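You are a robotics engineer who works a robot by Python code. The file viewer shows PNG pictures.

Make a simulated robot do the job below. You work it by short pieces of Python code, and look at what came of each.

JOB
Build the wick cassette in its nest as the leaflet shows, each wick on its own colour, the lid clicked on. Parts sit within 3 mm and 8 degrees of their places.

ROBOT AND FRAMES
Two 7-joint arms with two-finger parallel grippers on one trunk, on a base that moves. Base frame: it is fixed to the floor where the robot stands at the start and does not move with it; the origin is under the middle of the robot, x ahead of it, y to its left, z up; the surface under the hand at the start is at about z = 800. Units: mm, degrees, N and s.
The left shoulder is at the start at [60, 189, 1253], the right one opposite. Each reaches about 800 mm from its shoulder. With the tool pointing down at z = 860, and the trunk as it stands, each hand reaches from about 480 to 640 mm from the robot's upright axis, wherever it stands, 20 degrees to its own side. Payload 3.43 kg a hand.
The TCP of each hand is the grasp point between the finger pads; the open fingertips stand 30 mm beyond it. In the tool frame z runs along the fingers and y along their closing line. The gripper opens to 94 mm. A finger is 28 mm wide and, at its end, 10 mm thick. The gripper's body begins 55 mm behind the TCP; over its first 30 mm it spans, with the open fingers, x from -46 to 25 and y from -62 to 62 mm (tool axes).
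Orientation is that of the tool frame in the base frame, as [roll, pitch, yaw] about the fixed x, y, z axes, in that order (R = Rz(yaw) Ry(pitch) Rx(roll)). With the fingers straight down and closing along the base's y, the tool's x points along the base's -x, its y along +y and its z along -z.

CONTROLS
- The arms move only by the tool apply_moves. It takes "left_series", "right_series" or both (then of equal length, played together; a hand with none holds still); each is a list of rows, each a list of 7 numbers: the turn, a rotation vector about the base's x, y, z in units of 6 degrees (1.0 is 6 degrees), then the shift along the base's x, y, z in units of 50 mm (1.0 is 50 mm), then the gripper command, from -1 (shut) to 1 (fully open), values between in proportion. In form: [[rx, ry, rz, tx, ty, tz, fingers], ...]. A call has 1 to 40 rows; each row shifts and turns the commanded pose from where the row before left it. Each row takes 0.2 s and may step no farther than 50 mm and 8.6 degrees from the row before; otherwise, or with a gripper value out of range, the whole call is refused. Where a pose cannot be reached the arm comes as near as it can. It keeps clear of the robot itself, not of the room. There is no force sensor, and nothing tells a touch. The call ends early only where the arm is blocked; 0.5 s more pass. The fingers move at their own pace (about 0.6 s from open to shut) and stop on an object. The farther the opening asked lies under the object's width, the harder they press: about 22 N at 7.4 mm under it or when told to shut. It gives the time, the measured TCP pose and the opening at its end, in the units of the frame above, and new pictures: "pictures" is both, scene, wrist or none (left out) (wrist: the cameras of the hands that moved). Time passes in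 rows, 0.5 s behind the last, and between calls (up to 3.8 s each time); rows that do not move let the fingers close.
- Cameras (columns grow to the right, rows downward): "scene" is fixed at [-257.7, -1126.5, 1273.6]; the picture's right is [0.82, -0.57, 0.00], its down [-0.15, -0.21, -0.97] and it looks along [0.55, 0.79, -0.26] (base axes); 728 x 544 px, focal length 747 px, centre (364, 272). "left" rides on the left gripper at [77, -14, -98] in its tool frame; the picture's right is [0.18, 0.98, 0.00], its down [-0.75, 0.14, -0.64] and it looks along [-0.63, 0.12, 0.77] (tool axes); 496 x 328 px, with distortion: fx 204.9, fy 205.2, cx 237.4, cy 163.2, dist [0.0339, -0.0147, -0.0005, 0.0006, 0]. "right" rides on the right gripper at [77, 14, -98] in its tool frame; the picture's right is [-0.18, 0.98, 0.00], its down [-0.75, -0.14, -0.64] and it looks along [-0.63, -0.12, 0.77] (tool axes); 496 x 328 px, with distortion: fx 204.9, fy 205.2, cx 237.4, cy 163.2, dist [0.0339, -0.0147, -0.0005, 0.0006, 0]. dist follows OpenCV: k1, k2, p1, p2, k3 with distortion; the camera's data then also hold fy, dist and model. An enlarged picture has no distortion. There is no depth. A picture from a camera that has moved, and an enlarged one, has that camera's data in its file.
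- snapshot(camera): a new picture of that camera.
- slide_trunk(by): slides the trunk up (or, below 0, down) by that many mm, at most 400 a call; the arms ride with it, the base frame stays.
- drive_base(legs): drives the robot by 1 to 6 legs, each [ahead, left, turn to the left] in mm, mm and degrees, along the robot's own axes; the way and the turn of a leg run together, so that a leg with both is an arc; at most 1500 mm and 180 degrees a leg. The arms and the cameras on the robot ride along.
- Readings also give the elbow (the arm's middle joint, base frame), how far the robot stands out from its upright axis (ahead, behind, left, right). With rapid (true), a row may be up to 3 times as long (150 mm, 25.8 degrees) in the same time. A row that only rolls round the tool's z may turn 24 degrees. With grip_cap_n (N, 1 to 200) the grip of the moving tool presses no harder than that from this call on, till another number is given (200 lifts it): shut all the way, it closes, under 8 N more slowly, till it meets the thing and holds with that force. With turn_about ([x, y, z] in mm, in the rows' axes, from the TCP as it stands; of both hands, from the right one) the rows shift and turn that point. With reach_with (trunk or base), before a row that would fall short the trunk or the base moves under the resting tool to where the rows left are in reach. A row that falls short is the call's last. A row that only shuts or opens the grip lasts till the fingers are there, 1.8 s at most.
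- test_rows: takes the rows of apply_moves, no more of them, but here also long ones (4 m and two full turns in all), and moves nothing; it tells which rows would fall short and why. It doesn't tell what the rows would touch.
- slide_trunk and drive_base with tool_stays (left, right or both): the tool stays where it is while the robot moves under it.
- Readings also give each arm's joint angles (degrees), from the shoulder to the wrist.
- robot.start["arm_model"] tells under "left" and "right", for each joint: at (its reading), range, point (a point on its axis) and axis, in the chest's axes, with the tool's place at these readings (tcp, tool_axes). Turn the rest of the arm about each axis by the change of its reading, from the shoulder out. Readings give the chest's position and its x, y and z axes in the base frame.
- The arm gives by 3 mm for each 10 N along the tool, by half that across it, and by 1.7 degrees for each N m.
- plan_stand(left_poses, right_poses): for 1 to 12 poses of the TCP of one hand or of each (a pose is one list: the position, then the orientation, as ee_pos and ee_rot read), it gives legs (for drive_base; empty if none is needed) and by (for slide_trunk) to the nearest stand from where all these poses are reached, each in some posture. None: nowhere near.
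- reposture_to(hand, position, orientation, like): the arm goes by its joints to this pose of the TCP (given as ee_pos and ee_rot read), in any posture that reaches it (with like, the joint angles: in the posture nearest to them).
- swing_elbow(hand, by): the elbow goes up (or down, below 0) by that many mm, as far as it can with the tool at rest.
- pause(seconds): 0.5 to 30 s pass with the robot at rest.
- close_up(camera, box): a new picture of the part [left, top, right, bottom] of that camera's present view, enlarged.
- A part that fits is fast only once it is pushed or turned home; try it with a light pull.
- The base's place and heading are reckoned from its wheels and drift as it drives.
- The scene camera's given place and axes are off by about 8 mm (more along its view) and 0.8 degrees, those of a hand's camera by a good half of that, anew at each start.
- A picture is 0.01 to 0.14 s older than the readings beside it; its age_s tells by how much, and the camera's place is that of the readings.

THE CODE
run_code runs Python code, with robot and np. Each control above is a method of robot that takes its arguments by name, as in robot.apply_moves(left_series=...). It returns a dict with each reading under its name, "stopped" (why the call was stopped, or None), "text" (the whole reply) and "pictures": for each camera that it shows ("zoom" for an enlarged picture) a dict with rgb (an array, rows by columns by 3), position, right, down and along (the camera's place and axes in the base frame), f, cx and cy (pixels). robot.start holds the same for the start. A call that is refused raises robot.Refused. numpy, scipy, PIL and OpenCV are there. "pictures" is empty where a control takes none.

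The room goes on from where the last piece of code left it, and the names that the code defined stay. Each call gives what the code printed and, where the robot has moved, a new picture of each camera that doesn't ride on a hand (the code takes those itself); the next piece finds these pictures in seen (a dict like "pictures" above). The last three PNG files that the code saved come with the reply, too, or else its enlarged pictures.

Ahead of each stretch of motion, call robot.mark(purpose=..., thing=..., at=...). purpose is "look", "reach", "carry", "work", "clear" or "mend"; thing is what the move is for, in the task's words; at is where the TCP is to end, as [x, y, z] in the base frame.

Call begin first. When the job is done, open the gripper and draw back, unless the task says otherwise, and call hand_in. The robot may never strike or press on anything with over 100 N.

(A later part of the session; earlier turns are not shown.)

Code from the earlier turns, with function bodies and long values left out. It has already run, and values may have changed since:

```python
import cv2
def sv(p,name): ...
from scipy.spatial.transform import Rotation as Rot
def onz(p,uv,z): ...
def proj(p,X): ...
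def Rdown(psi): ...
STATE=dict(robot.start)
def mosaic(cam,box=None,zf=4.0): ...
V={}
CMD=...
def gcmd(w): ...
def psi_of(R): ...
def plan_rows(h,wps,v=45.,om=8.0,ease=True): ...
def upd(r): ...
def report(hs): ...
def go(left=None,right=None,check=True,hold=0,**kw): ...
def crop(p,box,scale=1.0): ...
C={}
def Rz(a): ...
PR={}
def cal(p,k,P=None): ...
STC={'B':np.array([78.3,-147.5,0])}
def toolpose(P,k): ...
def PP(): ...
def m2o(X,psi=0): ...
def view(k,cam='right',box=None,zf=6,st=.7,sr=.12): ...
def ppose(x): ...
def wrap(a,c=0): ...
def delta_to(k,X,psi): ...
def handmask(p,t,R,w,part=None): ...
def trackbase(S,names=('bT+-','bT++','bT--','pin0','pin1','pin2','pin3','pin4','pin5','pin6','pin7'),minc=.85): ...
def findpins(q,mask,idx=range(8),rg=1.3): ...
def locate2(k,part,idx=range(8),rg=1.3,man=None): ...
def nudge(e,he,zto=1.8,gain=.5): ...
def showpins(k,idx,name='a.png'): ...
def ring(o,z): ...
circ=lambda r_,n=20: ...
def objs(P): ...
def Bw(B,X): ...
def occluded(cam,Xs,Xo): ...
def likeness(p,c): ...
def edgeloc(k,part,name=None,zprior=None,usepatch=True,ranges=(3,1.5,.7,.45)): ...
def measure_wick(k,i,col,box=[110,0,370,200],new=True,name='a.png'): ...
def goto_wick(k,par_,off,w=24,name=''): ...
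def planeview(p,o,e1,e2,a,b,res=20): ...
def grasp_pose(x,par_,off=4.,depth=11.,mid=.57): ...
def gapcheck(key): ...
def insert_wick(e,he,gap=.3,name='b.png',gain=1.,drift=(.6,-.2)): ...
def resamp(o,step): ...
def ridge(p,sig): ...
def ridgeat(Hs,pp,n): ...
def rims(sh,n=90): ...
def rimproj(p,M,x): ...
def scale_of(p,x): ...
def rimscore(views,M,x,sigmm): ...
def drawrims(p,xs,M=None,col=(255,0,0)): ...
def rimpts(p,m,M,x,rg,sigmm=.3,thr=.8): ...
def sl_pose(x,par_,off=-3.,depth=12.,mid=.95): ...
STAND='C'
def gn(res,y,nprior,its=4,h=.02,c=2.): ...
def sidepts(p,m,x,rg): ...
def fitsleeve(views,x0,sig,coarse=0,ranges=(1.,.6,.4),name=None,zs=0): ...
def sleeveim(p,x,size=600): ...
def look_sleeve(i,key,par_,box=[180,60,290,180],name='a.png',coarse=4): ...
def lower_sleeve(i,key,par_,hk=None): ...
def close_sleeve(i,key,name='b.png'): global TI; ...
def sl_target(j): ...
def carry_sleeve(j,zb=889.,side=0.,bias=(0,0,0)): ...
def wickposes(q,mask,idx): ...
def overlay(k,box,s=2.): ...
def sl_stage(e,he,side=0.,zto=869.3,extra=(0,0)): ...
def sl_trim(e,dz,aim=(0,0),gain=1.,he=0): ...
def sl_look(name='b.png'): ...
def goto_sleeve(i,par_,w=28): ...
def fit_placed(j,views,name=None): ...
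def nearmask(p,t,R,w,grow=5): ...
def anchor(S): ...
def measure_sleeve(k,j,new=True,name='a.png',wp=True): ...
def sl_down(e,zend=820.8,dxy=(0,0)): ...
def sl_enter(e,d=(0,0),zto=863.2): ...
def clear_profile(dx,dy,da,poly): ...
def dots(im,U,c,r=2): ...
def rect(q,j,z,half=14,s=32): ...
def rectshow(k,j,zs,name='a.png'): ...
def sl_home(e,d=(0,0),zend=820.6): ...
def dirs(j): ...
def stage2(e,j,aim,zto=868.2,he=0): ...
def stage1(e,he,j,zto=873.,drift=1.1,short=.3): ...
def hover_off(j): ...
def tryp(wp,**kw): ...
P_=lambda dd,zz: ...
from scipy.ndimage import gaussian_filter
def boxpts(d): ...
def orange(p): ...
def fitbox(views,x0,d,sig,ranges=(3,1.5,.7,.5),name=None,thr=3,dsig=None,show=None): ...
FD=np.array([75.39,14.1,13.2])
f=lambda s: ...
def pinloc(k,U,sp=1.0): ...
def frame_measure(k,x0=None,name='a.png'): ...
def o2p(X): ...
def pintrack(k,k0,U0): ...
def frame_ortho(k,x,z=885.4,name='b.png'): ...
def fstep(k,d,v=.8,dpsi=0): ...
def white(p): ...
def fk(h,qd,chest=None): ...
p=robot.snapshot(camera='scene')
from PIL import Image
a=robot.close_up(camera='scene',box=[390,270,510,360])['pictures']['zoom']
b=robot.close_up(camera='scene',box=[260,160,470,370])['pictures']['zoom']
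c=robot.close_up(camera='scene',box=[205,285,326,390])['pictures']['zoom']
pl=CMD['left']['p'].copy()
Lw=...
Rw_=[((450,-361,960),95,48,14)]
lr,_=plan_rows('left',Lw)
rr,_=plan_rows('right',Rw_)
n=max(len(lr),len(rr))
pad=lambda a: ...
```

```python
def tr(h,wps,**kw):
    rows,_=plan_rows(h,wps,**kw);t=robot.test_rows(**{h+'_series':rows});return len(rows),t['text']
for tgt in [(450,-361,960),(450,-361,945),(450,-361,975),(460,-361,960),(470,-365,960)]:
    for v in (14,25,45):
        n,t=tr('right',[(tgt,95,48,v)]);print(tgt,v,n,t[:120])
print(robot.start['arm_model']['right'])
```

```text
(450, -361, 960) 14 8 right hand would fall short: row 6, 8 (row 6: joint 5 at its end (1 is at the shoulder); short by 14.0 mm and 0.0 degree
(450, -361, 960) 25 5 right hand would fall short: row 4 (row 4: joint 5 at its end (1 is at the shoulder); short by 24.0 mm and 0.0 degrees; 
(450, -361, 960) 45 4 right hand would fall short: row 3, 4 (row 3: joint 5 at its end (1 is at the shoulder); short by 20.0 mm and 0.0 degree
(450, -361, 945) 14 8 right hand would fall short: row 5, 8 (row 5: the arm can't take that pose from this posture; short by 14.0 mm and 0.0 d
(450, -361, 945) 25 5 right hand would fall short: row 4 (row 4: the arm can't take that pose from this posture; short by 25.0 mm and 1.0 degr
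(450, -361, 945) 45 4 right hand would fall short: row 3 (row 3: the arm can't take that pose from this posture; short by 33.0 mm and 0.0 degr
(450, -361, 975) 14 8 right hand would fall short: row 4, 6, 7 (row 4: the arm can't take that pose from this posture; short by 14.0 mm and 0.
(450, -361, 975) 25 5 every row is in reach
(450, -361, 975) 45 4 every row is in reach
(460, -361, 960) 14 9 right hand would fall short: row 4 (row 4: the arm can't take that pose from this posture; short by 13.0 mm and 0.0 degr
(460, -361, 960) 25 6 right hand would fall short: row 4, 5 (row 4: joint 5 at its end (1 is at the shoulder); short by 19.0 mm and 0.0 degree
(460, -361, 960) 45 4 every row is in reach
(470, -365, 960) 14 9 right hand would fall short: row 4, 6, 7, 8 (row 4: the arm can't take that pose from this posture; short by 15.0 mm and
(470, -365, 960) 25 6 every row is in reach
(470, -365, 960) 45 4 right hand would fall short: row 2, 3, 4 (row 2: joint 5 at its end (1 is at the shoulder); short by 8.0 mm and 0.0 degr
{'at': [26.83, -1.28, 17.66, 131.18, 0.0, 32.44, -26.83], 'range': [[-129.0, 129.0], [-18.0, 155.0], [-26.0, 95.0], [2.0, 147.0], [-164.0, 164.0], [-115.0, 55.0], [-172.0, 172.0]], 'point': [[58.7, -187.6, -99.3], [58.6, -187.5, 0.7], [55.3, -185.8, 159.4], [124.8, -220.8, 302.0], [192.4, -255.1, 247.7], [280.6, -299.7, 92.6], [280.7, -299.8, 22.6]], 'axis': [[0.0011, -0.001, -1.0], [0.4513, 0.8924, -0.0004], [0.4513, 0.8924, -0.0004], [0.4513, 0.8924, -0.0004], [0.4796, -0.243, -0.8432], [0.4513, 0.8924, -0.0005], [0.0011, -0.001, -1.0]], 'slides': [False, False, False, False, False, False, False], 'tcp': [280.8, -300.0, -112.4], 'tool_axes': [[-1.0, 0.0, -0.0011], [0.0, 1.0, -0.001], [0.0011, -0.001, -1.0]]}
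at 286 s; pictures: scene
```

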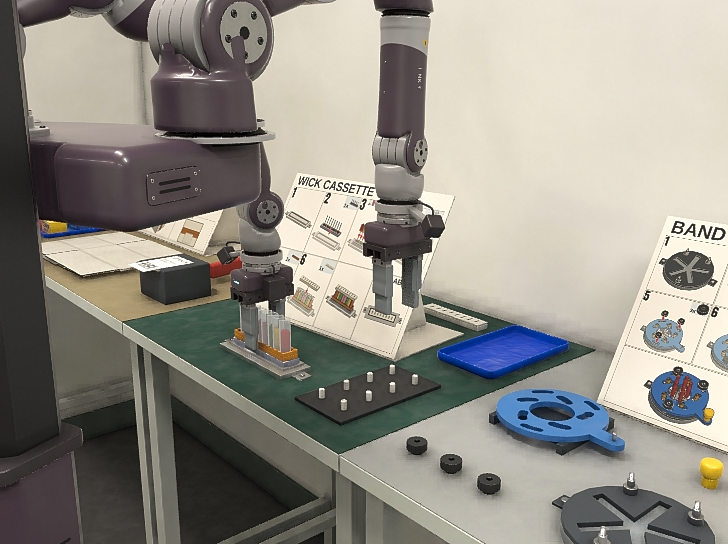

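```python
from scipy.optimize import least_squares
RNG=np.array(robot.start['arm_model']['right']['range'])
def ik(h,X,psi,q0,chest=None,j6=None):
    Rt=Rdown(psi).as_matrix()
    def f(q):
        P,R=fk(h,q,chest);e=np.r_[P[-1]-X,Rot.from_matrix(R@Rt.T).as_rotvec(degrees=True)*5,(q-q0)*.002]
        return np.r_[e,(q[5]-j6)*.3] if j6 is not None else e
    s=least_squares(f,np.clip(q0,RNG[:,0]+.1,RNG[:,1]-.1),bounds=(RNG[:,0],RNG[:,1]));return s.x,np.abs(s.fun[:6]).max()
def chestat(x,y,th,z): return (np.array([x,y,z])+Rz(th)@[2.7,-.4,0],Rz(th))
q0=np.array(STATE['right_joint angles'])
P,R=fk('right',q0);print(P, STATE['right_ee_pos'])
LT=np.array([[614.5,-165,1065],[543,248,1066]])
def segd(a,b,c,d):
    s=np.linspace(0,1,80)[:,None];A=a+(b-a)*s;B_=c+(d-c)*np.linspace(0,1,200)[:,None];return np.linalg.norm(A[:,None]-B_[None],axis=2).min()
for j6 in (8,15,22):
    print('C',j6,ik('right',np.array([470,-365,960.]),95,np.r_[q0[:4],0,10,q0[6]-7],j6=j6))
for ahead in (0,20):
  for cz in (1310,1280,1255,1230,1200):
    ch=chestat(78.3+ahead*.89,-147.5+ahead*.45,26.8,cz)
    for j6 in (35,40,45,50):
        q,e=ik('right',np.array([699.5,-86,834.]),93.2,np.array([0,90,20,50,0,40,-90.]),ch,j6=j6)
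        P,R=fk('right',q,ch)
        print(ahead,cz,j6,np.round(q,1),'err %.1f'%e,'axis dist %.0f'%segd(P[4],P[5],*LT))
```

```text
[[  91.68 -349.47 1210.58]
 [  91.77 -349.43 1310.58]
 [ 222.67 -321.56 1395.93]
 [ 376.6  -288.67 1436.13]
 [ 407.39 -282.2  1348.35]
 [ 400.58 -283.61 1164.56]
 [ 400.48 -283.32 1094.56]
 [ 400.27 -282.78  959.56]] [402.1, -282.8, 959.0]
C 8 (array([ 29.28,  68.79, -12.17, 113.88,   0.12,   9.45, -97.46]), np.float64(0.044473302121300406))
C 15 (array([ 29.28,  45.12,  34.33,  85.51,   0.07,  14.99, -97.42]), np.float64(0.0003229139745273652))
C 22 (array([ 29.28,  33.43,  58.51,  66.03,   0.05,  21.99, -97.4 ]), np.float64(0.0004009061965207087))
0 1310 35 [  4.1 109.8 -12.3  36.5   0.1  45.9 -70.5] err 0.6 axis dist 49
0 1310 40 [  4.1 110.1 -12.3  35.9   0.1  46.3 -70.5] err 0.4 axis dist 49
0 1310 45 [  4.1 110.4 -12.3  35.2   0.1  46.8 -70.5] err 0.1 axis dist 49
0 1310 50 [  4.1 104.9   3.8  21.4   0.1  50.  -70.5] err 0.0 axis dist 44
0 1280 35 [  4.1 101.5 -12.3  48.7   0.1  42.  -70.5] err 0.3 axis dist 55
0 1280 40 [  4.1 101.6 -12.2  48.5   0.1  42.2 -70.5] err 0.1 axis dist 55
0 1280 45 [  4.1  92.8   9.4  32.8   0.1  45.  -70.5] err 0.0 axis dist 51
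0 1280 50 [  4.1  91.   21.2  17.9   0.1  50.  -70.5] err 0.0 axis dist 44
0 1255 35 [  4.1  96.1 -12.3  55.6   0.1  40.6 -70.5] err 0.2 axis dist 58
0 1255 40 [  4.1  96.1 -12.   55.3   0.1  40.7 -70.5] err 0.0 axis dist 58
0 1255 45 [  4.1  84.3  17.4  33.4   0.1  45.  -70.5] err 0.0 axis dist 51
0 1255 50 [  4.1  82.6  28.7  18.7   0.1  50.  -70.5] err 0.0 axis dist 44
0 1230 35 [  4.1  91.3 -12.3  60.9   0.1  40.1 -70.5] err 0.2 axis dist 58
0 1230 40 [  4.1  90.9 -11.3  60.3   0.1  40.2 -70.5] err 0.0 axis dist 58
0 1230 45 [  4.1  77.7  21.4  36.    0.1  45.  -70.5] err 0.0 axis dist 51
0 1230 50 [  4.1  75.6  33.3  21.2   0.1  50.  -70.5] err 0.0 axis dist 44
0 1200 35 [  4.1  86.1 -12.3  65.9   0.1  40.3 -70.5] err 0.2 axis dist 58
0 1200 40 [  4.1  85.9 -11.7  65.5   0.1  40.4 -70.5] err 0.0 axis dist 58
0 1200 45 [  4.1  71.5  22.6  41.    0.1  45.  -70.5] err 0.0 axis dist 51
0 1200 50 [  4.1  68.4  36.   25.6   0.1  50.  -70.5] err 0.0 axis dist 44
20 1310 35 [  4.2 103.7 -12.2  51.6   0.1  36.9 -70.7] err 0.1 axis dist 63
20 1310 40 [  4.2  93.9  11.8  34.4   0.1  40.  -70.7] err 0.0 axis dist 59
20 1310 45 [  4.2  91.8  24.1  19.2   0.1  45.  -70.7] err 0.0 axis dist 51
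20 1310 50 [  4.2  93.3  29.7   7.1   0.1  50.  -70.7] err 0.0 axis dist 44
20 1280 35 [  4.2  95.5  -8.9  58.4   0.1  35.1 -70.7] err 0.0 axis dist 65
20 1280 40 [  4.2  83.5  21.7  34.9   0.1  40.  -70.7] err 0.0 axis dist 59
20 1280 45 [  4.2  81.7  33.2  20.2   0.1  45.  -70.7] err 0.0 axis dist 51
20 1280 50 [  4.2  82.8  39.7   7.6   0.1  50.  -70.7] err 0.0 axis dist 44
20 1255 35 [  4.2  86.1   0.9  58.1   0.1  35.  -70.7] err 0.0 axis dist 65
20 1255 40 [  4.2  76.7  25.9  37.5   0.1  40.  -70.7] err 0.0 axis dist 59
20 1255 45 [  4.2  74.5  37.9  22.6   0.1  45.  -70.7] err 0.0 axis dist 51
20 1255 50 [  4.2  75.2  45.3   9.6   0.1  50.  -70.7] err 0.0 axis dist 44
20 1230 35 [  4.2  81.3   1.5  62.3   0.1  35.  -70.7] err 0.0 axis dist 65
20 1230 40 [  4.2  71.2  27.6  41.3   0.1  40.  -70.7] err 0.0 axis dist 59
20 1230 45 [  4.2  68.3  40.6  26.2   0.1  45.  -70.7] err 0.0 axis dist 51
20 1230 50 [  4.2  68.3  48.9  12.9   0.1  50.  -70.7] err 0.0 axis dist 44
20 1200 35 [  4.2  80.9  -8.2  72.3   0.1  35.1 -70.7] err 0.0 axis dist 65
20 1200 40 [  4.2  65.9  26.7  47.4   0.1  40.  -70.7] err 0.0 axis dist 59
20 1200 45 [  4.2  61.9  41.4  31.8   0.1  45.  -70.7] err 0.0 axis dist 51
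20 1200 50 [  4.2  60.9  51.2  18.    0.1  50.  -70.7] err 0.0 axis dist 44
at 286 s; pictures: none, as the robot has not moved
```

```python
robot.mark(purpose='clear',thing='frame',at=[170,129,1095])
r=go(left=Lw)
ql,e=ik('right',np.array([470,-365,960.]),95,np.r_[q0[:4],0,10,q0[6]-7],j6=11);print(ql,e)
robot.mark(purpose='reach',thing='lid',at=[470,-365,960])
eul=Rdown(95).as_euler('xyz',degrees=True);print(eul)
r=robot.reposture_to(hand='right',position=[470,-365,960],orientation=[float(a) for a in eul],like=[float(a) for a in ql]);upd(r);print(r['text'])
CMD['right']=dict(p=np.array([470,-365,960.]),R=Rdown(95),w=44.,psi=95.)
S=mosaic('scene',[205,275,326,390],6);C['frameDone']=S;sv(S,'b.png');trackbase(S,minc=.75)
```

```text
left cmd [ 170.  129. 1095.] -85.0 meas-cmd [-0.2  2.5 -0.7] rot [ 0.03 -0.3  -0.1 ] w 79.7 j [3.1, 1.1, 51.6, 104.9, 0.1, 22.2, -115.3]
t 289.8 stopped None chest [-46.3, -207.2, 1309.9] out [431.0, 264.0, 306.0, 363.0]
[ 29.5   57.38  10.39 101.23   0.25  10.99 -97.81] 0.00016816974985027564
[-180.    0.  -85.]
time_s: 290.9
left_ee_pos: [170.8, 129.5, 1092.3]
left_ee_rot: [179.7, 0.0, 94.9]
left_gripper_width: 79.7
left_joint angles: [3.0, 1.2, 51.7, 104.8, 0.2, 22.1, -115.3]
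left_elbow: [52.2, 62.6, 1534.5]
right_ee_pos: [469.7, -364.0, 960.3]
right_ee_rot: [179.8, 0.3, -85.1]
right_gripper_width: 43.8
right_joint angles: [29.4, 63.2, -1.8, 108.8, 0.9, 10.0, -98.2]
right_elbow: [393.4, -362.7, 1425.4]
trunk travel left (down, up): [-881.0, 109.0]
robot x, y, heading: [-48.0, -209.7, 27.0]
stands out: [444.0, 264.0, 305.0, 467.0]
chest position: [-46.4, -207.7, 1309.9]
chest axes: [[0.8915, 0.453, -0.0013], [-0.453, 0.8915, 0.0005], [0.0014, 0.0002, 1.0]]
base shift [-0.07 -0.3   0.   -0.12] n 9 med px 0.32
at 291 s; pictures: scene, b.png
```

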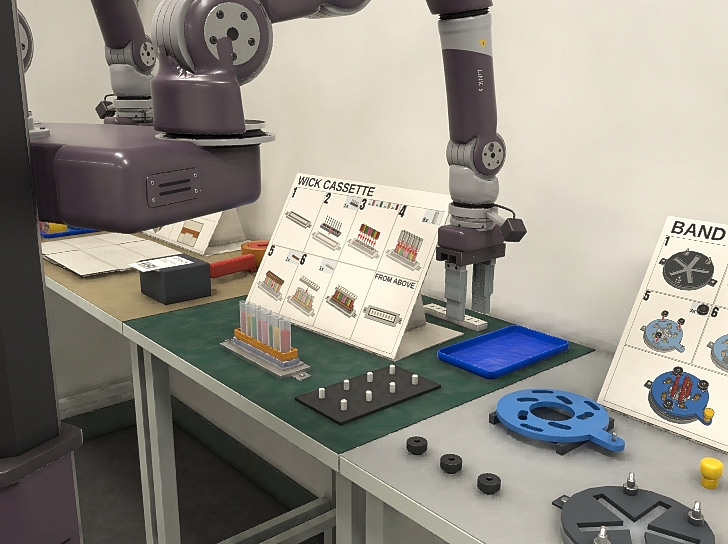

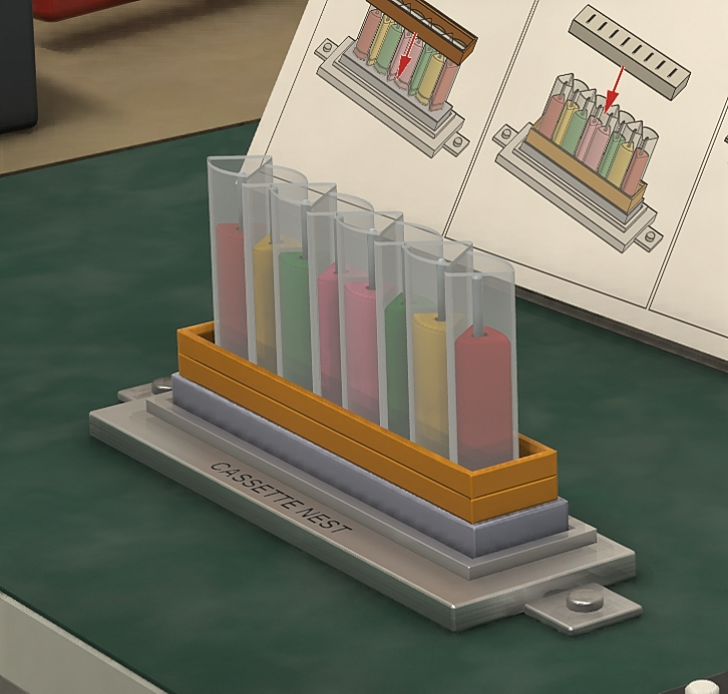

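```python
robot.mark(purpose='reach',thing='lid',at=[595,-301,905])
r=robot.drive_base(legs=[[140,0,0]]);upd(r);print(r['stopped'],r['robot x, y, heading'])
r=robot.slide_trunk(by=-55);upd(r);print(r['text'])
```

```text
None [77.1, -142.8, 27.0]
time_s: 294.2
left_ee_pos: [294.0, 192.8, 1039.1]
left_ee_rot: [179.7, -0.1, 94.9]
left_gripper_width: 79.7
left_joint angles: [3.0, 0.9, 52.3, 104.3, 0.2, 22.2, -115.2]
left_elbow: [174.7, 123.1, 1480.1]
right_ee_pos: [593.2, -301.4, 905.8]
right_ee_rot: [179.9, 0.1, -85.0]
right_gripper_width: 43.8
right_joint angles: [29.4, 63.0, -1.4, 108.7, 0.2, 9.7, -97.6]
right_elbow: [513.6, -299.5, 1373.7]
trunk travel left (down, up): [-826.0, 164.0]
robot x, y, heading: [77.0, -142.8, 27.0]
stands out: [444.0, 263.0, 305.0, 467.0]
chest position: [77.6, -144.3, 1255.3]
chest axes: [[0.8913, 0.4533, -0.0011], [-0.4533, 0.8913, 0.0006], [0.0012, 0.0, 1.0]]
at 294 s; pictures: scene
```

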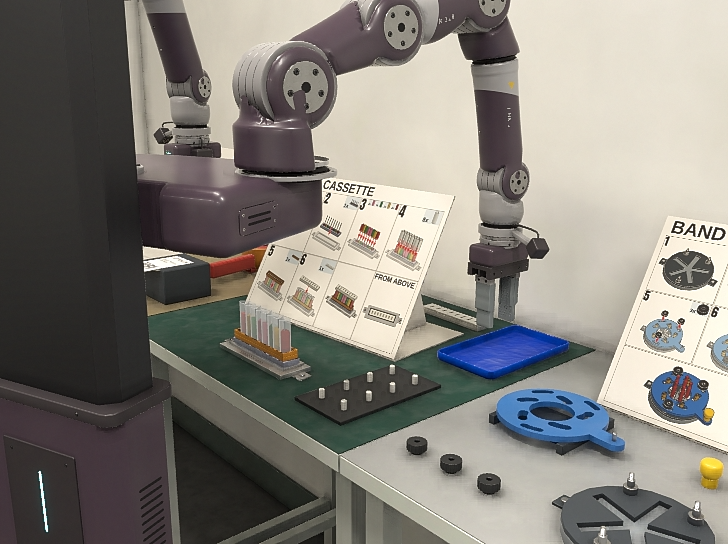

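```python
STC['D']=np.array([77.0,-142.8,0.]);PR['stD_t']=[np.array([-1.,1.2,0.]),np.zeros(3),np.array([15,15,.3])];PR['stD_r']=[np.array([.16]),np.zeros(1),np.array([1.5])];STAND='D'
CMD['right']=dict(p=np.array([470,-365,905.])+[125,66.9-3.3+1.6,0],R=Rdown(95),w=44.,psi=95.)
CMD['left']=dict(p=np.array(STATE['left_ee_pos'],float),R=Rdown(-85),w=80.,psi=-85.)
print(CMD['right']['p'],STATE['right_ee_pos'])
q=view('ld0','right',None,2);sv(q,'a.png')
ql_=view('ld0L','left',None,2);sv(ql_,'b.png')
```

```text
[ 595.  -299.8  905. ] [593.2, -301.4, 905.8]
at 294 s; pictures: a.png, b.png
```

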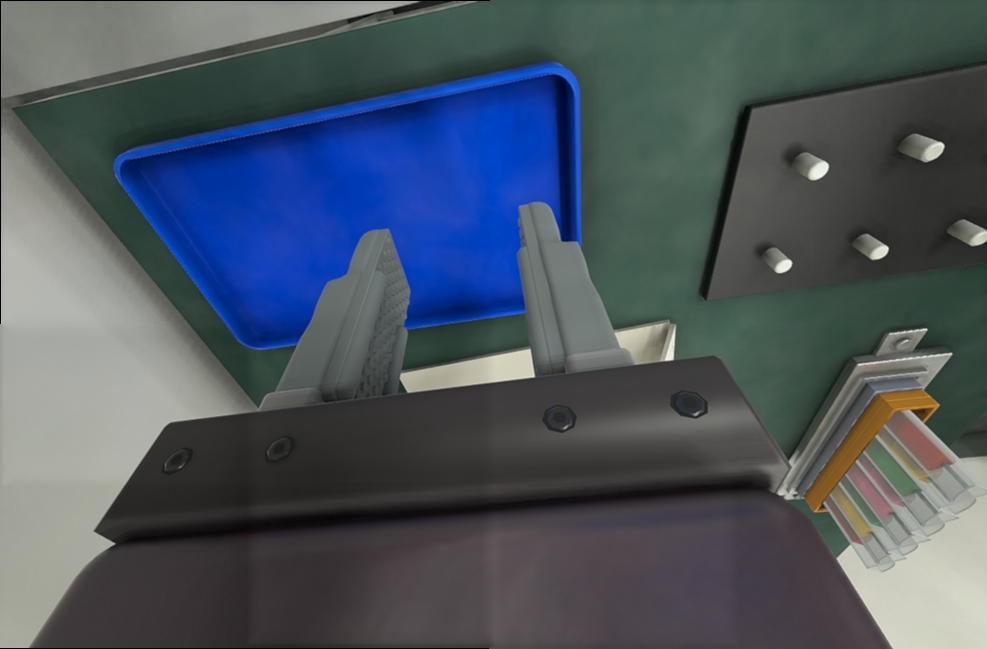

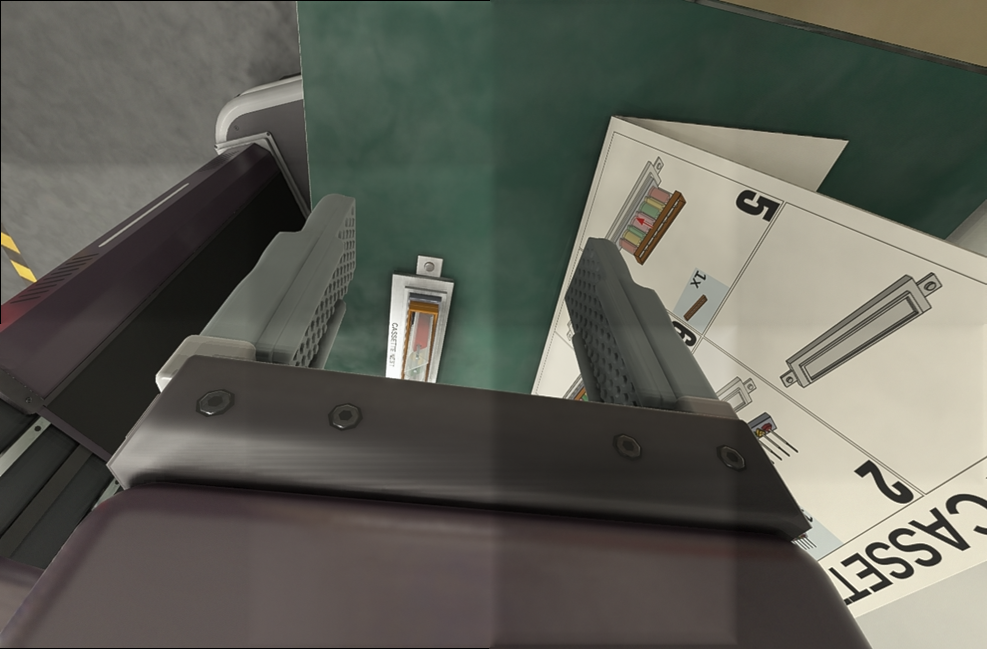

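```python
tgt,ps=m2o([699.5,-87,882],93.2)
robot.mark(purpose='reach',thing='lid',at=list(map(float,tgt)))
r=go(right=[((672,-245,902),95,46,35),((696,-190,897),94,48,35),(tgt,ps,48,30)])
q=view('ld1','right',None,4);sv(crop(q,[300,0,1700,900],1.0),'a.png')
P,R=fk('right',STATE['right_joint angles']);print(P,'axis dist',segd(P[4],P[5],*LT))
b=robot.close_up(camera='scene',box=[380,130,560,340])['pictures']['zoom'];Image.fromarray(b['rgb']).save('b.png')
```

```text
right cmd [700.65 -89.94 882.  ] 93.04 meas-cmd [-1.15 -0.86 -1.7 ] rot [-0.12  0.39 -0.04] w 47.9 j [4.8, 85.7, -10.2, 64.9, 0.0, 39.9, -70.9]
t 296.5 stopped None chest [78.9, -144.9, 1254.9] out [634.0, 263.0, 305.0, 324.0]
[[ 216.08 -285.6  1155.46]
 [ 216.13 -285.47 1255.46]
 [ 362.76 -225.78 1267.18]
 [ 513.09 -164.48 1273.21]
 [ 588.97 -133.71 1228.6 ]
 [ 697.42  -89.61 1086.76]
 [ 697.08  -89.84 1016.76]
 [ 696.43  -90.31  881.77]] axis dist 87.1963691710323
at 296 s; pictures: scene, a.png, b.png
```

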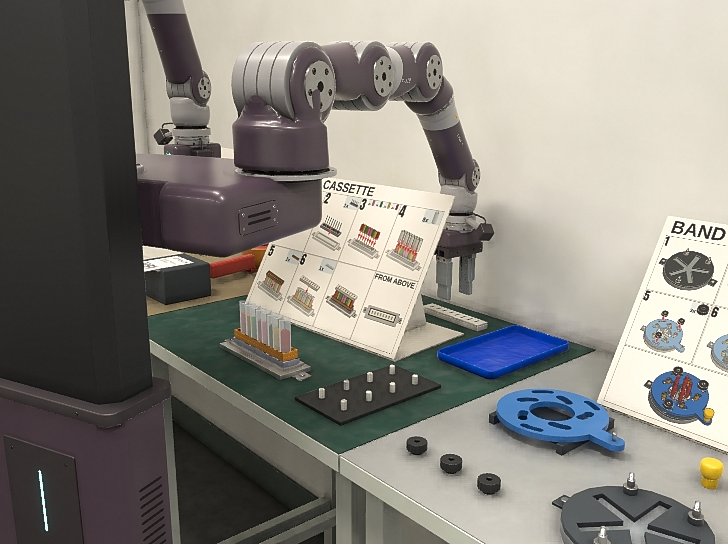

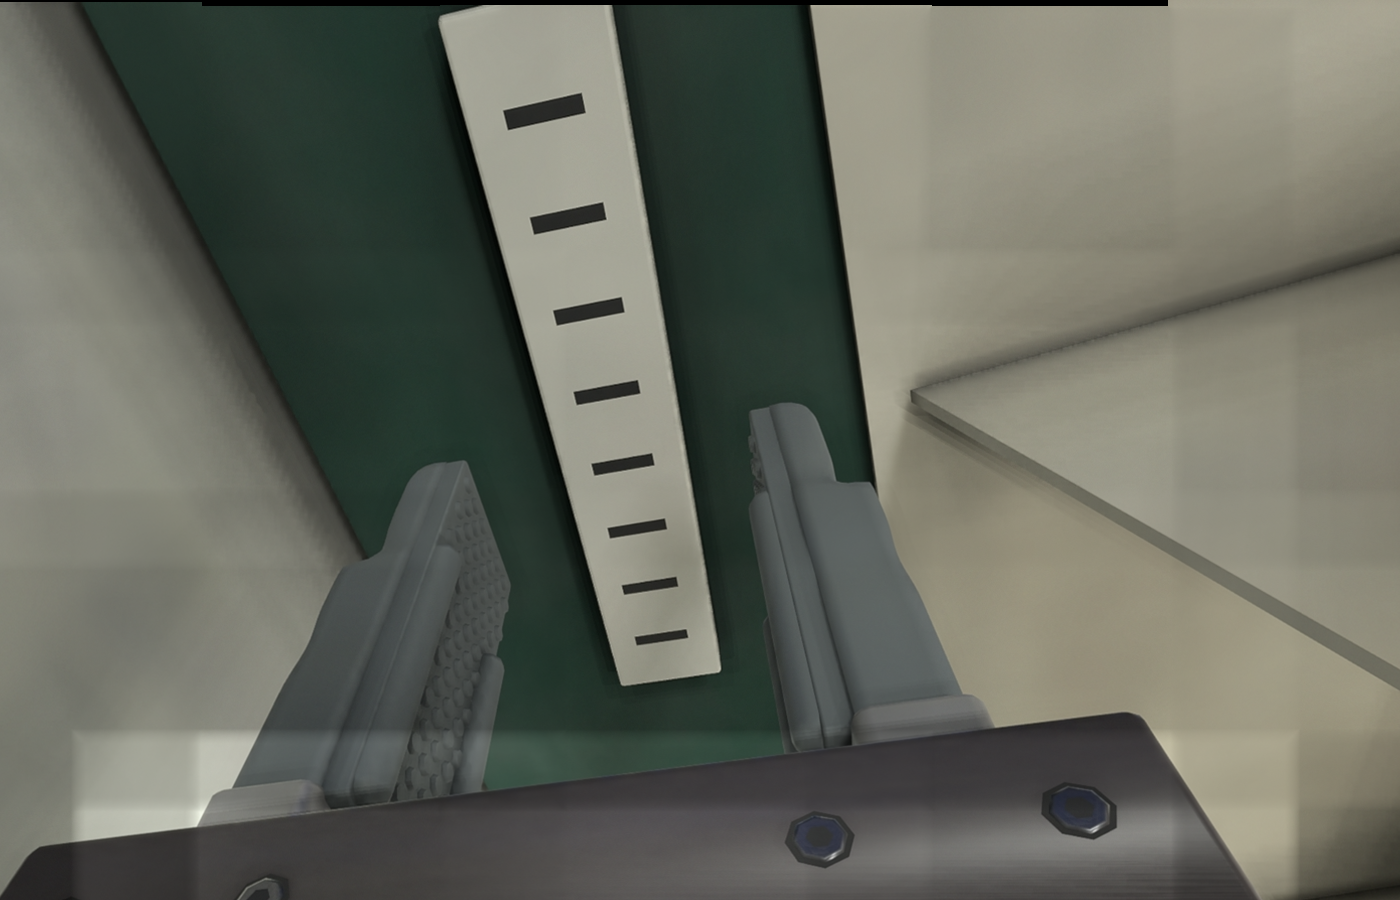

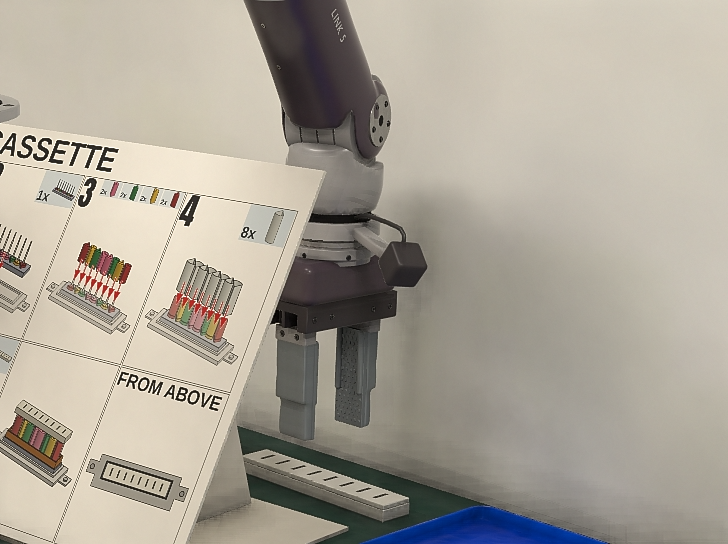

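```python
from scipy import ndimage as ndi
k='ld1';q=cal(V[k],k);t,R=toolpose(PP(),k);print('tool',t,psi_of(R))
def bright(p):
    a=p['rgb'].astype(float)+6;return gaussian_filter(100*np.log(a[...,0]),.7)
x=fitbox([(q,handmask(q,t,R,V[k]['w']),white(q))],[699.5,-83.5,814.3,93.2,0,0],FD+[.12,.12,0],[5,5,.01,3,.01,.01],ranges=(6,3,1.5,.7,.5),name='a.png',dsig=[3,1,.001])
def slots_px(q,x,half=(4,10),pitch=17.04):
    tw,Rw=ppose(x);out=[]
    g=q['rgb'].astype(float).mean(2)
    for i in range(8):
        c=np.array([(i-3.5)*pitch,0,0]);poly=proj(q,tw+(c+np.array([[-half[0],-half[1],0],[half[0],-half[1],0],[half[0],half[1],0],[-half[0],half[1],0]]))@Rw.T)
        m=np.zeros(g.shape,np.uint8);cv2.fillConvexPoly(m,np.round(poly).astype(np.int32),1);m=m>0
        if m.sum()<20: out.append(None);continue
        hi=np.percentile(g[m],75);lo=np.percentile(g[m],4);w=np.clip((hi-g-.15*(hi-lo))/(.7*(hi-lo)),0,1)*m;ys,xs=np.nonzero(w);ww=w[ys,xs]
        out.append(np.array([(xs*ww).sum(),(ys*ww).sum()])/ww.sum())
    return out
U=slots_px(q,x);tw,Rw=ppose(x)
Ls=np.array([(onz(q,u,x[2])-tw)@Rw for u in U]);print(Ls,np.diff(Ls[:,0]).mean())
print('lid in tool',R.T@(tw-t),wrap(x[3]-psi_of(R)))
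```

```text
tool [696.99 -87.76 881.04] 93.16000000000001
box [699.04 -84.94 814.3   93.01   0.    -0.    74.97  14.09  13.2 ] n [242] med 0.03
[[-59.76  -0.02   0.  ]
 [-42.74  -0.02   0.  ]
 [-25.71  -0.02   0.  ]
 [ -8.68  -0.01   0.  ]
 [  8.35  -0.    -0.  ]
 [ 25.43   0.05  -0.  ]
 [ 42.5    0.08  -0.  ]
 [ 59.54  -0.01  -0.  ]] 17.04312005183228
lid in tool [-2.82 -2.67 66.71] -0.1461946144145827
at 296 s; pictures: a.png
```

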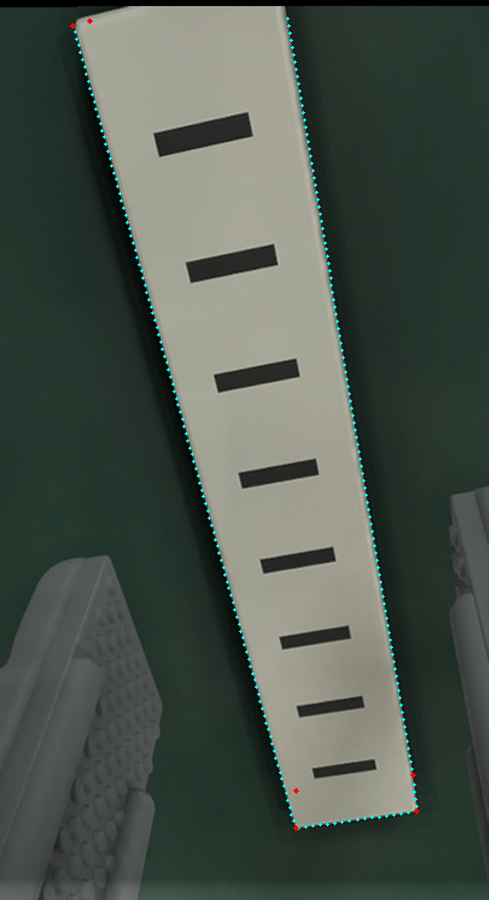

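```python
LIDX=x.copy();LIDX[:2]+=Rz(x[3])[:2,0]*Ls[:,0].mean();LD=np.array([75.1,14.0,13.2])
d,dp=delta_to('ld1',[LIDX[0],LIDX[1],834.],LIDX[3]);print(d,dp)
c=CMD['right'];p1=c['p']+d
robot.mark(purpose='reach',thing='lid',at=list(map(float,p1)))
r=go(right=[(c['p']+[d[0],d[1],-20],c['psi']+dp,46,16),(p1,c['psi']+dp,42,12)])
k='ld2';q=view(k,'right',[90,0,400,200],5);t,R=toolpose(PP(),k);print('tool',t,psi_of(R))
P,R_=fk('right',STATE['right_joint angles']);print('axis dist',segd(P[4],P[5],*LT))
sv(crop(q,[0,0,q['rgb'].shape[1],q['rgb'].shape[0]],.8),'a.png')
b=robot.close_up(camera='scene',box=[400,250,520,340])['pictures']['zoom'];Image.fromarray(b['rgb']).save('b.png')
```

```text
[  2.06   2.68 -47.04] -0.1461946144145827
right cmd [702.71 -87.26 834.96] 92.89 meas-cmd [-1.51 -1.04  0.34] rot [-0.12  0.39  0.11] w 41.9 j [4.8, 95.1, -10.4, 54.0, 0.0, 41.6, -70.9]
t 298.0 stopped None chest [78.9, -144.9, 1254.9] out [638.0, 263.0, 305.0, 325.0]
tool [700.34 -86.15 835.39] 93.16000000000001
axis dist 58.96607306513611
at 298 s; pictures: scene, a.png, b.png
```

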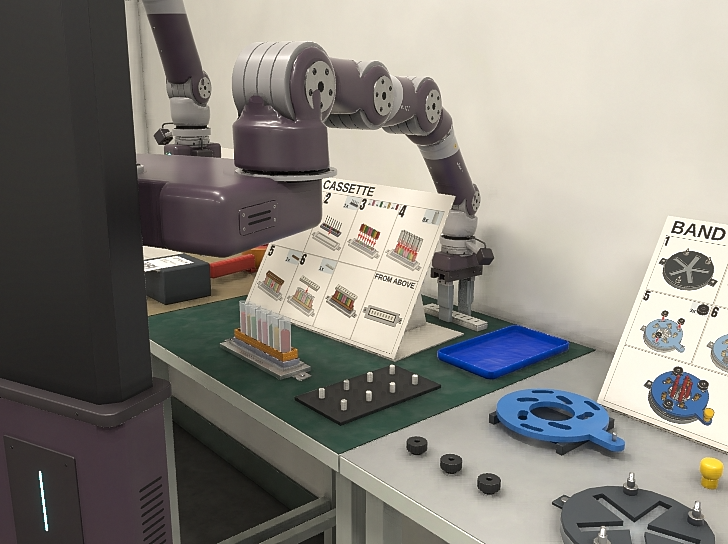

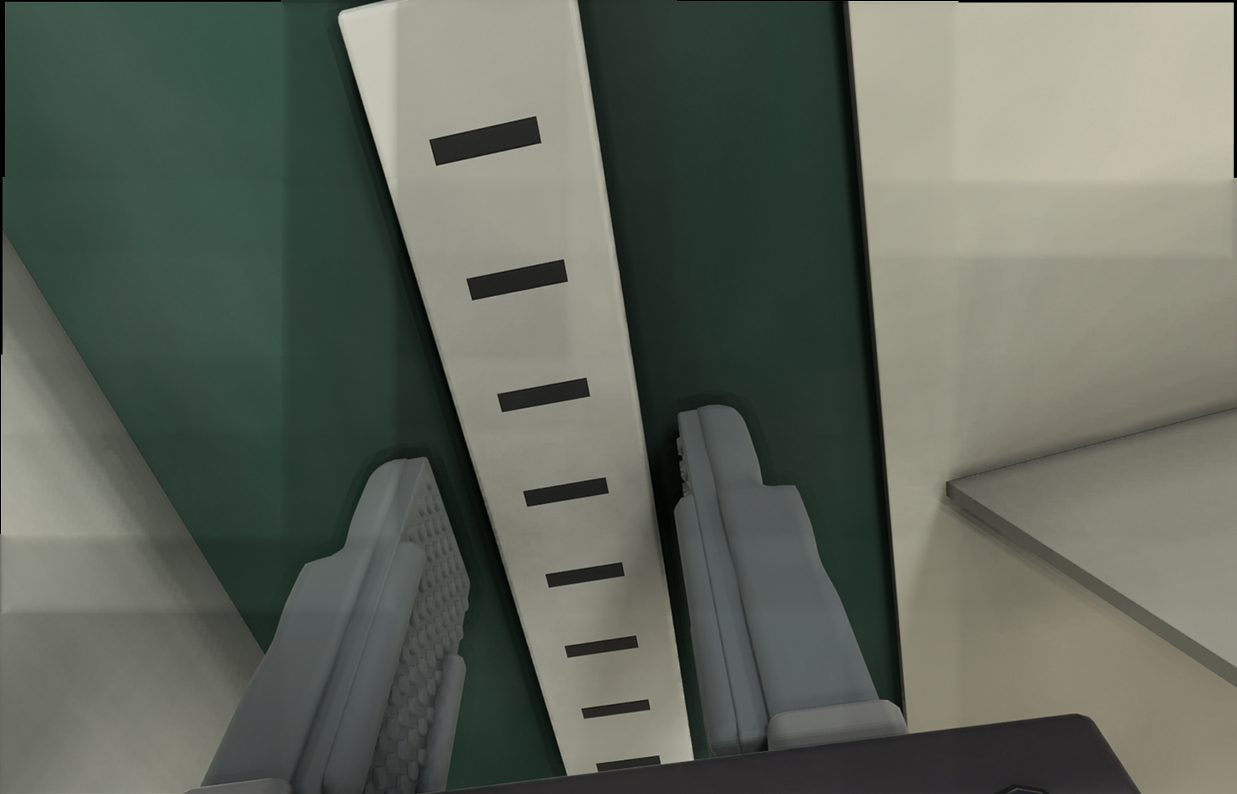

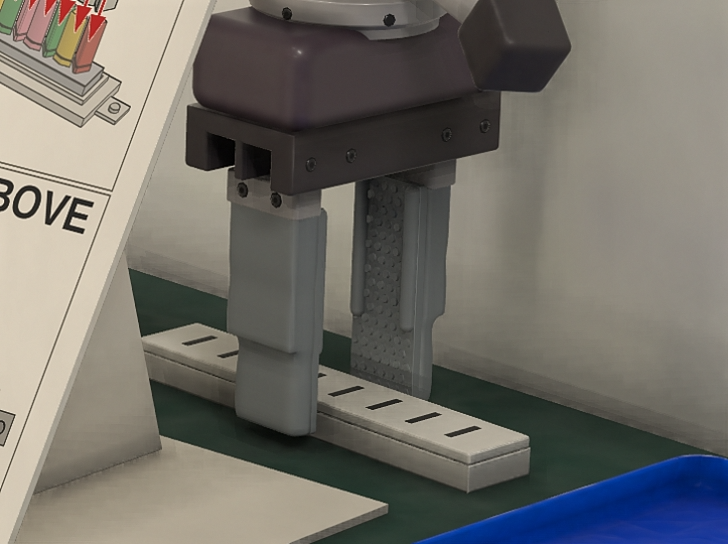

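```python
def lidfit(k,x0,n=7,sig=(3,3,3,2,1,1),name=None,use=None):
    q=cal(V[k],k);t,R=toolpose(PP(),k);x=np.array(x0[:6],float)
    idx=list(range(n)) if use is None else use
    for it in range(3):
        U=slots_px(q,x,half=(5,11) if it==0 else (3,9))
        def res(y):
            tw,Rw=ppose(y);X=tw+np.array([[(i-3.5)*17.043,0,0] for i in idx])@Rw.T
            return np.r_[((proj(q,X)-np.array([U[i] for i in idx]))/.3).ravel(),(y-np.array(x0[:6]))/np.array(sig)]
        s=least_squares(res,x);x=s.x
    tw,Rw=ppose(x);TI=(R.T@(tw-t),R.T@Rw)
    print('lid',x,'res px',np.abs(s.fun[:-6]).max()*.3,'in tool',TI[0],'rot',Rot.from_matrix(TI[1]@np.diag([-1,1,-1])).as_rotvec(degrees=True))
    return x,TI
xl,TL=lidfit('ld2',LIDX)
xl1,_=lidfit('ld1',LIDX,n=8)
```

```text
lid [698.36 -84.85 814.59  93.08  -0.09  -0.01] res px 2.5685969951559855 in tool [-1.44  1.76 20.81] rot [ 0.4  -0.01  0.08]
lid [699.06 -85.02 814.13  93.06   0.14   0.01] res px 0.18930959838269246 in tool [-2.74 -2.68 66.88] rot [ 0.4  -0.24  0.1 ]
at 298 s; pictures: none, as the robot has not moved
```

```python
c=CMD['right'];p1=c['p']+[-1.2,0.3,-1.2]
robot.mark(purpose='reach',thing='lid',at=list(map(float,p1)))
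rows=[[0,0,0,-.6/50,.15/50,-.6/50,gcmd(37)],[0,0,0,-.6/50,.15/50,-.6/50,gcmd(33)],[0,0,0,0,0,0,-1]]
r=robot.apply_moves(right_series=rows,grip_cap_n=22);upd(r);c['p']=p1;c['w']=0.;report(['right'])
k='ld3';q=view(k,'right',[130,0,330,200],5)
xl,TL=lidfit(k,LIDX)
sv(q,'a.png')
```

```text
right cmd [701.51 -86.96 833.76] 92.89 meas-cmd [-1.51 -2.04 -0.66] rot [0.08 0.3  0.11] w 27.5 j [4.8, 94.8, -10.2, 54.6, 0.3, 40.8, -71.1]
t 299.1 stopped None chest [78.9, -144.9, 1254.8] out [636.0, 263.0, 305.0, 324.0]
lid [697.63 -84.5  813.54  94.04  -0.04  -0.  ] res px 3.714863034269456 in tool [-1.24  0.86 19.65] rot [ 0.3   0.14 -0.88]
at 299 s; pictures: scene, a.png
```

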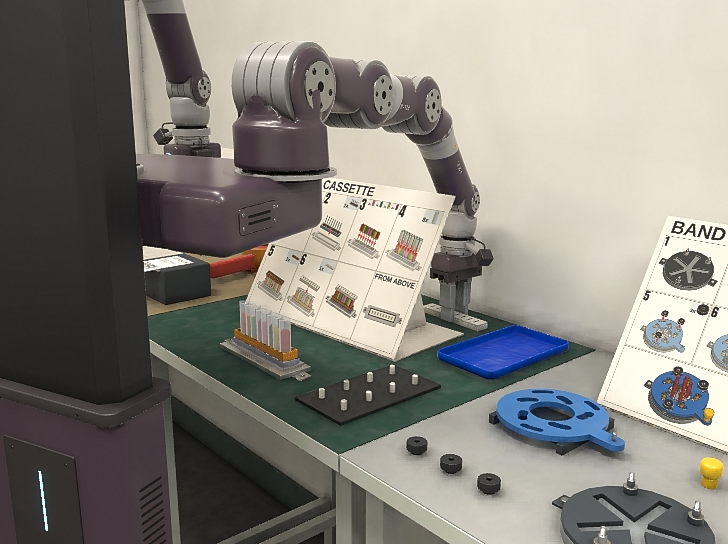

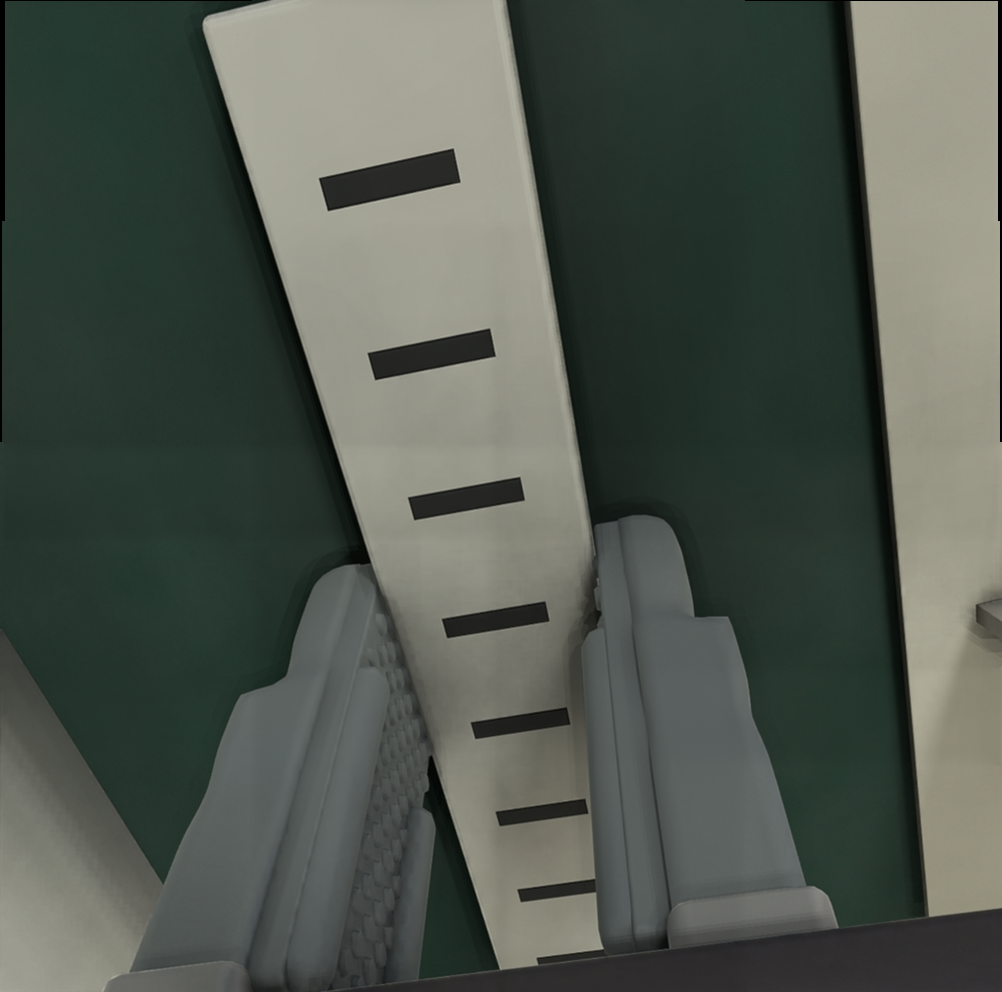

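```python
B=PP()['B'];print(B)
nest,psn=m2o([B[0],B[1],930],B[3]+180);print(nest,psn)
c=CMD['right'];p=c['p']
over=[(p+[0,0,25],c['psi'],0,20),(p+[-5,0,230],c['psi'],0),((665,-85,1125),93.5,0),((545,-78,1130),94,0),((400,-62,1075),psn,0),((315,-53,990),psn,0),(nest,psn,0,25)]
around=[(p+[0,0,25],c['psi'],0,20),(p+[-3,-20,60],c['psi'],0),((670,-270,915),94,0),((480,-285,940),94,0),((400,-200,950),psn,0),((310,-70,950),psn,0),(nest,psn,0,25)]
print(tr('right',over));print(tr('right',around))
for cz in (1255,1310):
    ch=chestat(76.5,-145.5,27,cz)
    for z in (930,900):
        for j6 in (-20,-10,0,10,20,30):
            q_,e=ik('right',np.r_[nest[:2],z],psn,np.array([-43,40,40,100,0,j6,-20.]),ch,j6=j6);print(cz,z,j6,np.round(q_,1),'%.1f'%e)
```

```text
[298.82 -51.15 809.5  -85.29]
[300.07 -52.97 930.  ] 94.54996511063622
(20, 'every row is in reach')
(19, 'every row is in reach')
1255 930 -20 [-43.2  62.2 -12.2 145.2  -0.3 -15.3 -24. ] 0.1
1255 930 -10 [-43.2  38.8  29.  122.2  -0.5 -10.  -23.8] 0.0
1255 930 0 [-43.2  18.5  59.4 102.3 -22.8  -0.2  -1.5] 0.0
1255 930 10 [-43.2   1.5  82.9  85.6   0.5  10.  -24.8] 0.0
1255 930 20 [-43.2  -7.6  95.   76.6   0.3  16.  -24.6] 0.1
1255 930 30 [-43.2  -7.6  95.   76.6   0.3  16.1 -24.6] 0.4
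1255 900 -20 [-43.2  68.4 -11.9 141.9  -0.3 -18.4 -24.1] 0.0
1255 900 -10 [-43.2  37.7  41.4 110.9  -0.5 -10.  -23.8] 0.0
1255 900 0 [-43.3  19.6  68.6  92.  -22.7  -0.2  -1.6] 0.0
1255 900 10 [-43.2   3.8  91.3  74.9   0.5  10.  -24.8] 0.0
1255 900 20 [-43.2   1.3  95.   71.9   0.4  11.9 -24.7] 0.2
1255 900 30 [-43.2   1.3  95.   71.8   0.4  12.  -24.7] 0.5
1310 930 -20 [-43.3  67.5  -0.4 132.8  -0.2 -20.  -24.1] 0.0
1310 930 -10 [-43.3  38.7  48.6 102.7  -0.5 -10.  -23.8] 0.0
1310 930 0 [-43.3  21.9  74.6  83.7 -22.7  -0.2  -1.6] 0.0
1310 930 10 [-43.3   8.6  95.   67.3   0.5   9.1 -24.8] 0.0
1310 930 20 [-43.3   8.6  95.   67.2   0.5   9.2 -24.8] 0.3
1310 930 30 [-43.3   8.6  95.   67.2   0.5   9.4 -24.8] 0.6
1310 900 -20 [-43.3  65.3  14.5 120.2  -0.2 -20.  -24.1] 0.0
1310 900 -10 [-43.3  41.7  54.6  93.7  -0.5 -10.  -23.8] 0.0
1310 900 0 [-43.3  26.2  79.9  74.  -22.7  -0.2  -1.6] 0.0
1310 900 10 [-43.3  17.4  95.   60.9   0.7   6.7 -25. ] 0.1
1310 900 20 [-43.3  17.4  95.   60.8   0.7   6.8 -25. ] 0.4
1310 900 30 [-43.3  17.4  95.   60.8   0.7   7.  -25. ] 0.7
at 299 s; pictures: scene
```

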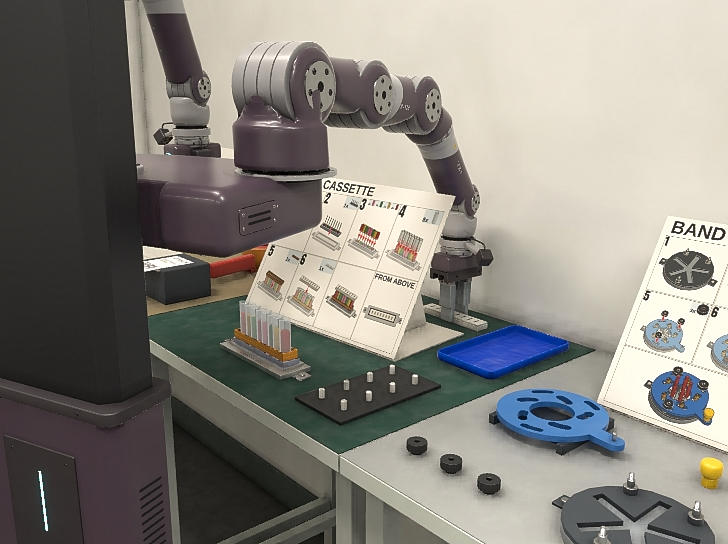

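```python
def sim(h,q,wps,start,chest=None,W=None):
    q=np.array(q,float);out=[];W=np.ones(7) if W is None else np.array(W,float)
    pts=[np.r_[start[0],start[1]]]+[np.r_[np.array(w[0],float),w[1]] for w in wps]
    P0,R0=fk(h,q,chest);off=P0[-1]-pts[0][:3]
    for a,b in zip(pts[:-1],pts[1:]):
        n=max(2,int(np.linalg.norm(b[:3]-a[:3])/8))
        for s in np.linspace(0,1,n+1)[1:]:
            g=a+(b-a)*s;Rt=Rdown(g[3]).as_matrix()
            for it in range(2):
                def e(qq):
                    P,R=fk(h,qq,chest);return np.r_[P[-1]-off-g[:3],Rot.from_matrix(R@Rt.T).as_rotvec(degrees=True)*5]
                e0=e(q);J=np.stack([(e(q+np.eye(7)[i]*.01)-e0)/.01 for i in range(7)],1)*W
                q=np.clip(q-W*(J.T@np.linalg.solve(J@J.T+.05*np.eye(6),e0)),RNG[:,0],RNG[:,1])
        out.append(np.round(q,1))
    return np.array(out)
print(sim('right',[29.4,63.0,-1.4,108.7,0.2,9.7,-97.6],[((672,-245,902),95),((696,-190,897),94),((700.6,-89.9,882),93),((702.7,-87.3,835),93)],((595,-299.8,905),95)))
qn=STATE['right_joint angles']
print(sim('right',qn,over+[(nest-[0,0,30],psn)],(c['p'],c['psi'])))
print(sim('right',qn,around+[(nest-[0,0,30],psn)],(c['p'],c['psi'])))
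```

```text
[[ 22.1  72.4  -7.4  90.    0.2  25.  -90.3]
 [ 15.9  77.9  -9.9  80.3   0.1  31.7 -83. ]
 [  5.1  86.6 -12.6  66.3   0.1  39.6 -71.2]
 [  4.9  95.9 -12.9  56.    0.1  40.8 -71. ]]
[[  4.7  89.8  -9.9  59.8   0.1  40.2 -70.7]
 [  4.6  62.2 -13.7  79.3   0.1  52.2 -70.5]
 [  2.9  51.8 -14.8  88.1   0.1  54.8 -69.5]
 [ -5.3  33.9 -10.4 115.8   0.1  40.7 -61.8]
 [-23.7  26.8  -2.3 137.1   0.1  18.3 -43.9]
 [-40.3  37.8   7.2 138.8   0.4  -3.8 -27.7]
 [-43.5  48.9  11.7 132.9   0.  -13.6 -24.1]
 [-43.5  54.5  13.1 128.9   0.  -16.6 -24.1]]
[[  4.7  89.8  -9.9  59.8   0.1  40.2 -70.7]
 [  6.7  81.6  -8.9  69.5   0.1  37.8 -72.7]
 [ 25.1  68.2  -3.7  90.3   0.2  25.2 -92.3]
 [ 27.1  46.6  11.4 130.6  -0.4  -8.7 -93.7]
 [  2.1  42.8  16.9 140.7  -0.1 -20.5 -69.6]
 [-39.8  43.6  13.4 136.3  -0.  -13.3 -27.8]
 [-43.5  47.8  13.5 131.9   0.  -13.3 -24.1]
 [-43.5  53.5  14.9 127.9   0.  -16.4 -24.1]]
at 299 s; pictures: none, as the robot has not moved
```

```python
nest,psn=m2o([B[0]+.3,B[1]-1.8,927],B[3]+180)
around=[(p+[0,0,25],c['psi'],0,20),(p+[-3,-20,60],c['psi'],0,35),((672,-272,915),94,0,40),((480,-287,940),94,0,40),((400,-200,952),psn,0,40),((312,-70,950),psn,0,35),(nest,psn,0,15)]
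print(tr('right',around))
robot.mark(purpose='carry',thing='lid',at=list(map(float,nest)))
r=go(right=around)
k='ld4';q=view(k,'right',None,4);sv(crop(q,[300,0,1700,900],1.0),'a.png')
C[k+'S']=mosaic('scene',[205,255,326,380],6);sv(C[k+'S'],'b.png')
ql_=view(k+'L','left',[170,110,260,200],6);sv(ql_,'c.png')
```

```text
(22, 'every row is in reach')
right cmd [300.36 -54.77 927.  ] 94.55 meas-cmd [-2.26 -1.13  0.7 ] rot [ 0.08  0.31 -0.15] w 27.5 j [-42.9, 41.9, 22.8, 127.0, -1.6, -11.7, -22.9]
t 304.0 stopped None chest [77.3, -143.2, 1251.0] out [404.0, 263.0, 306.0, 281.0]
at 304 s; pictures: scene, a.png, b.png, c.png
```

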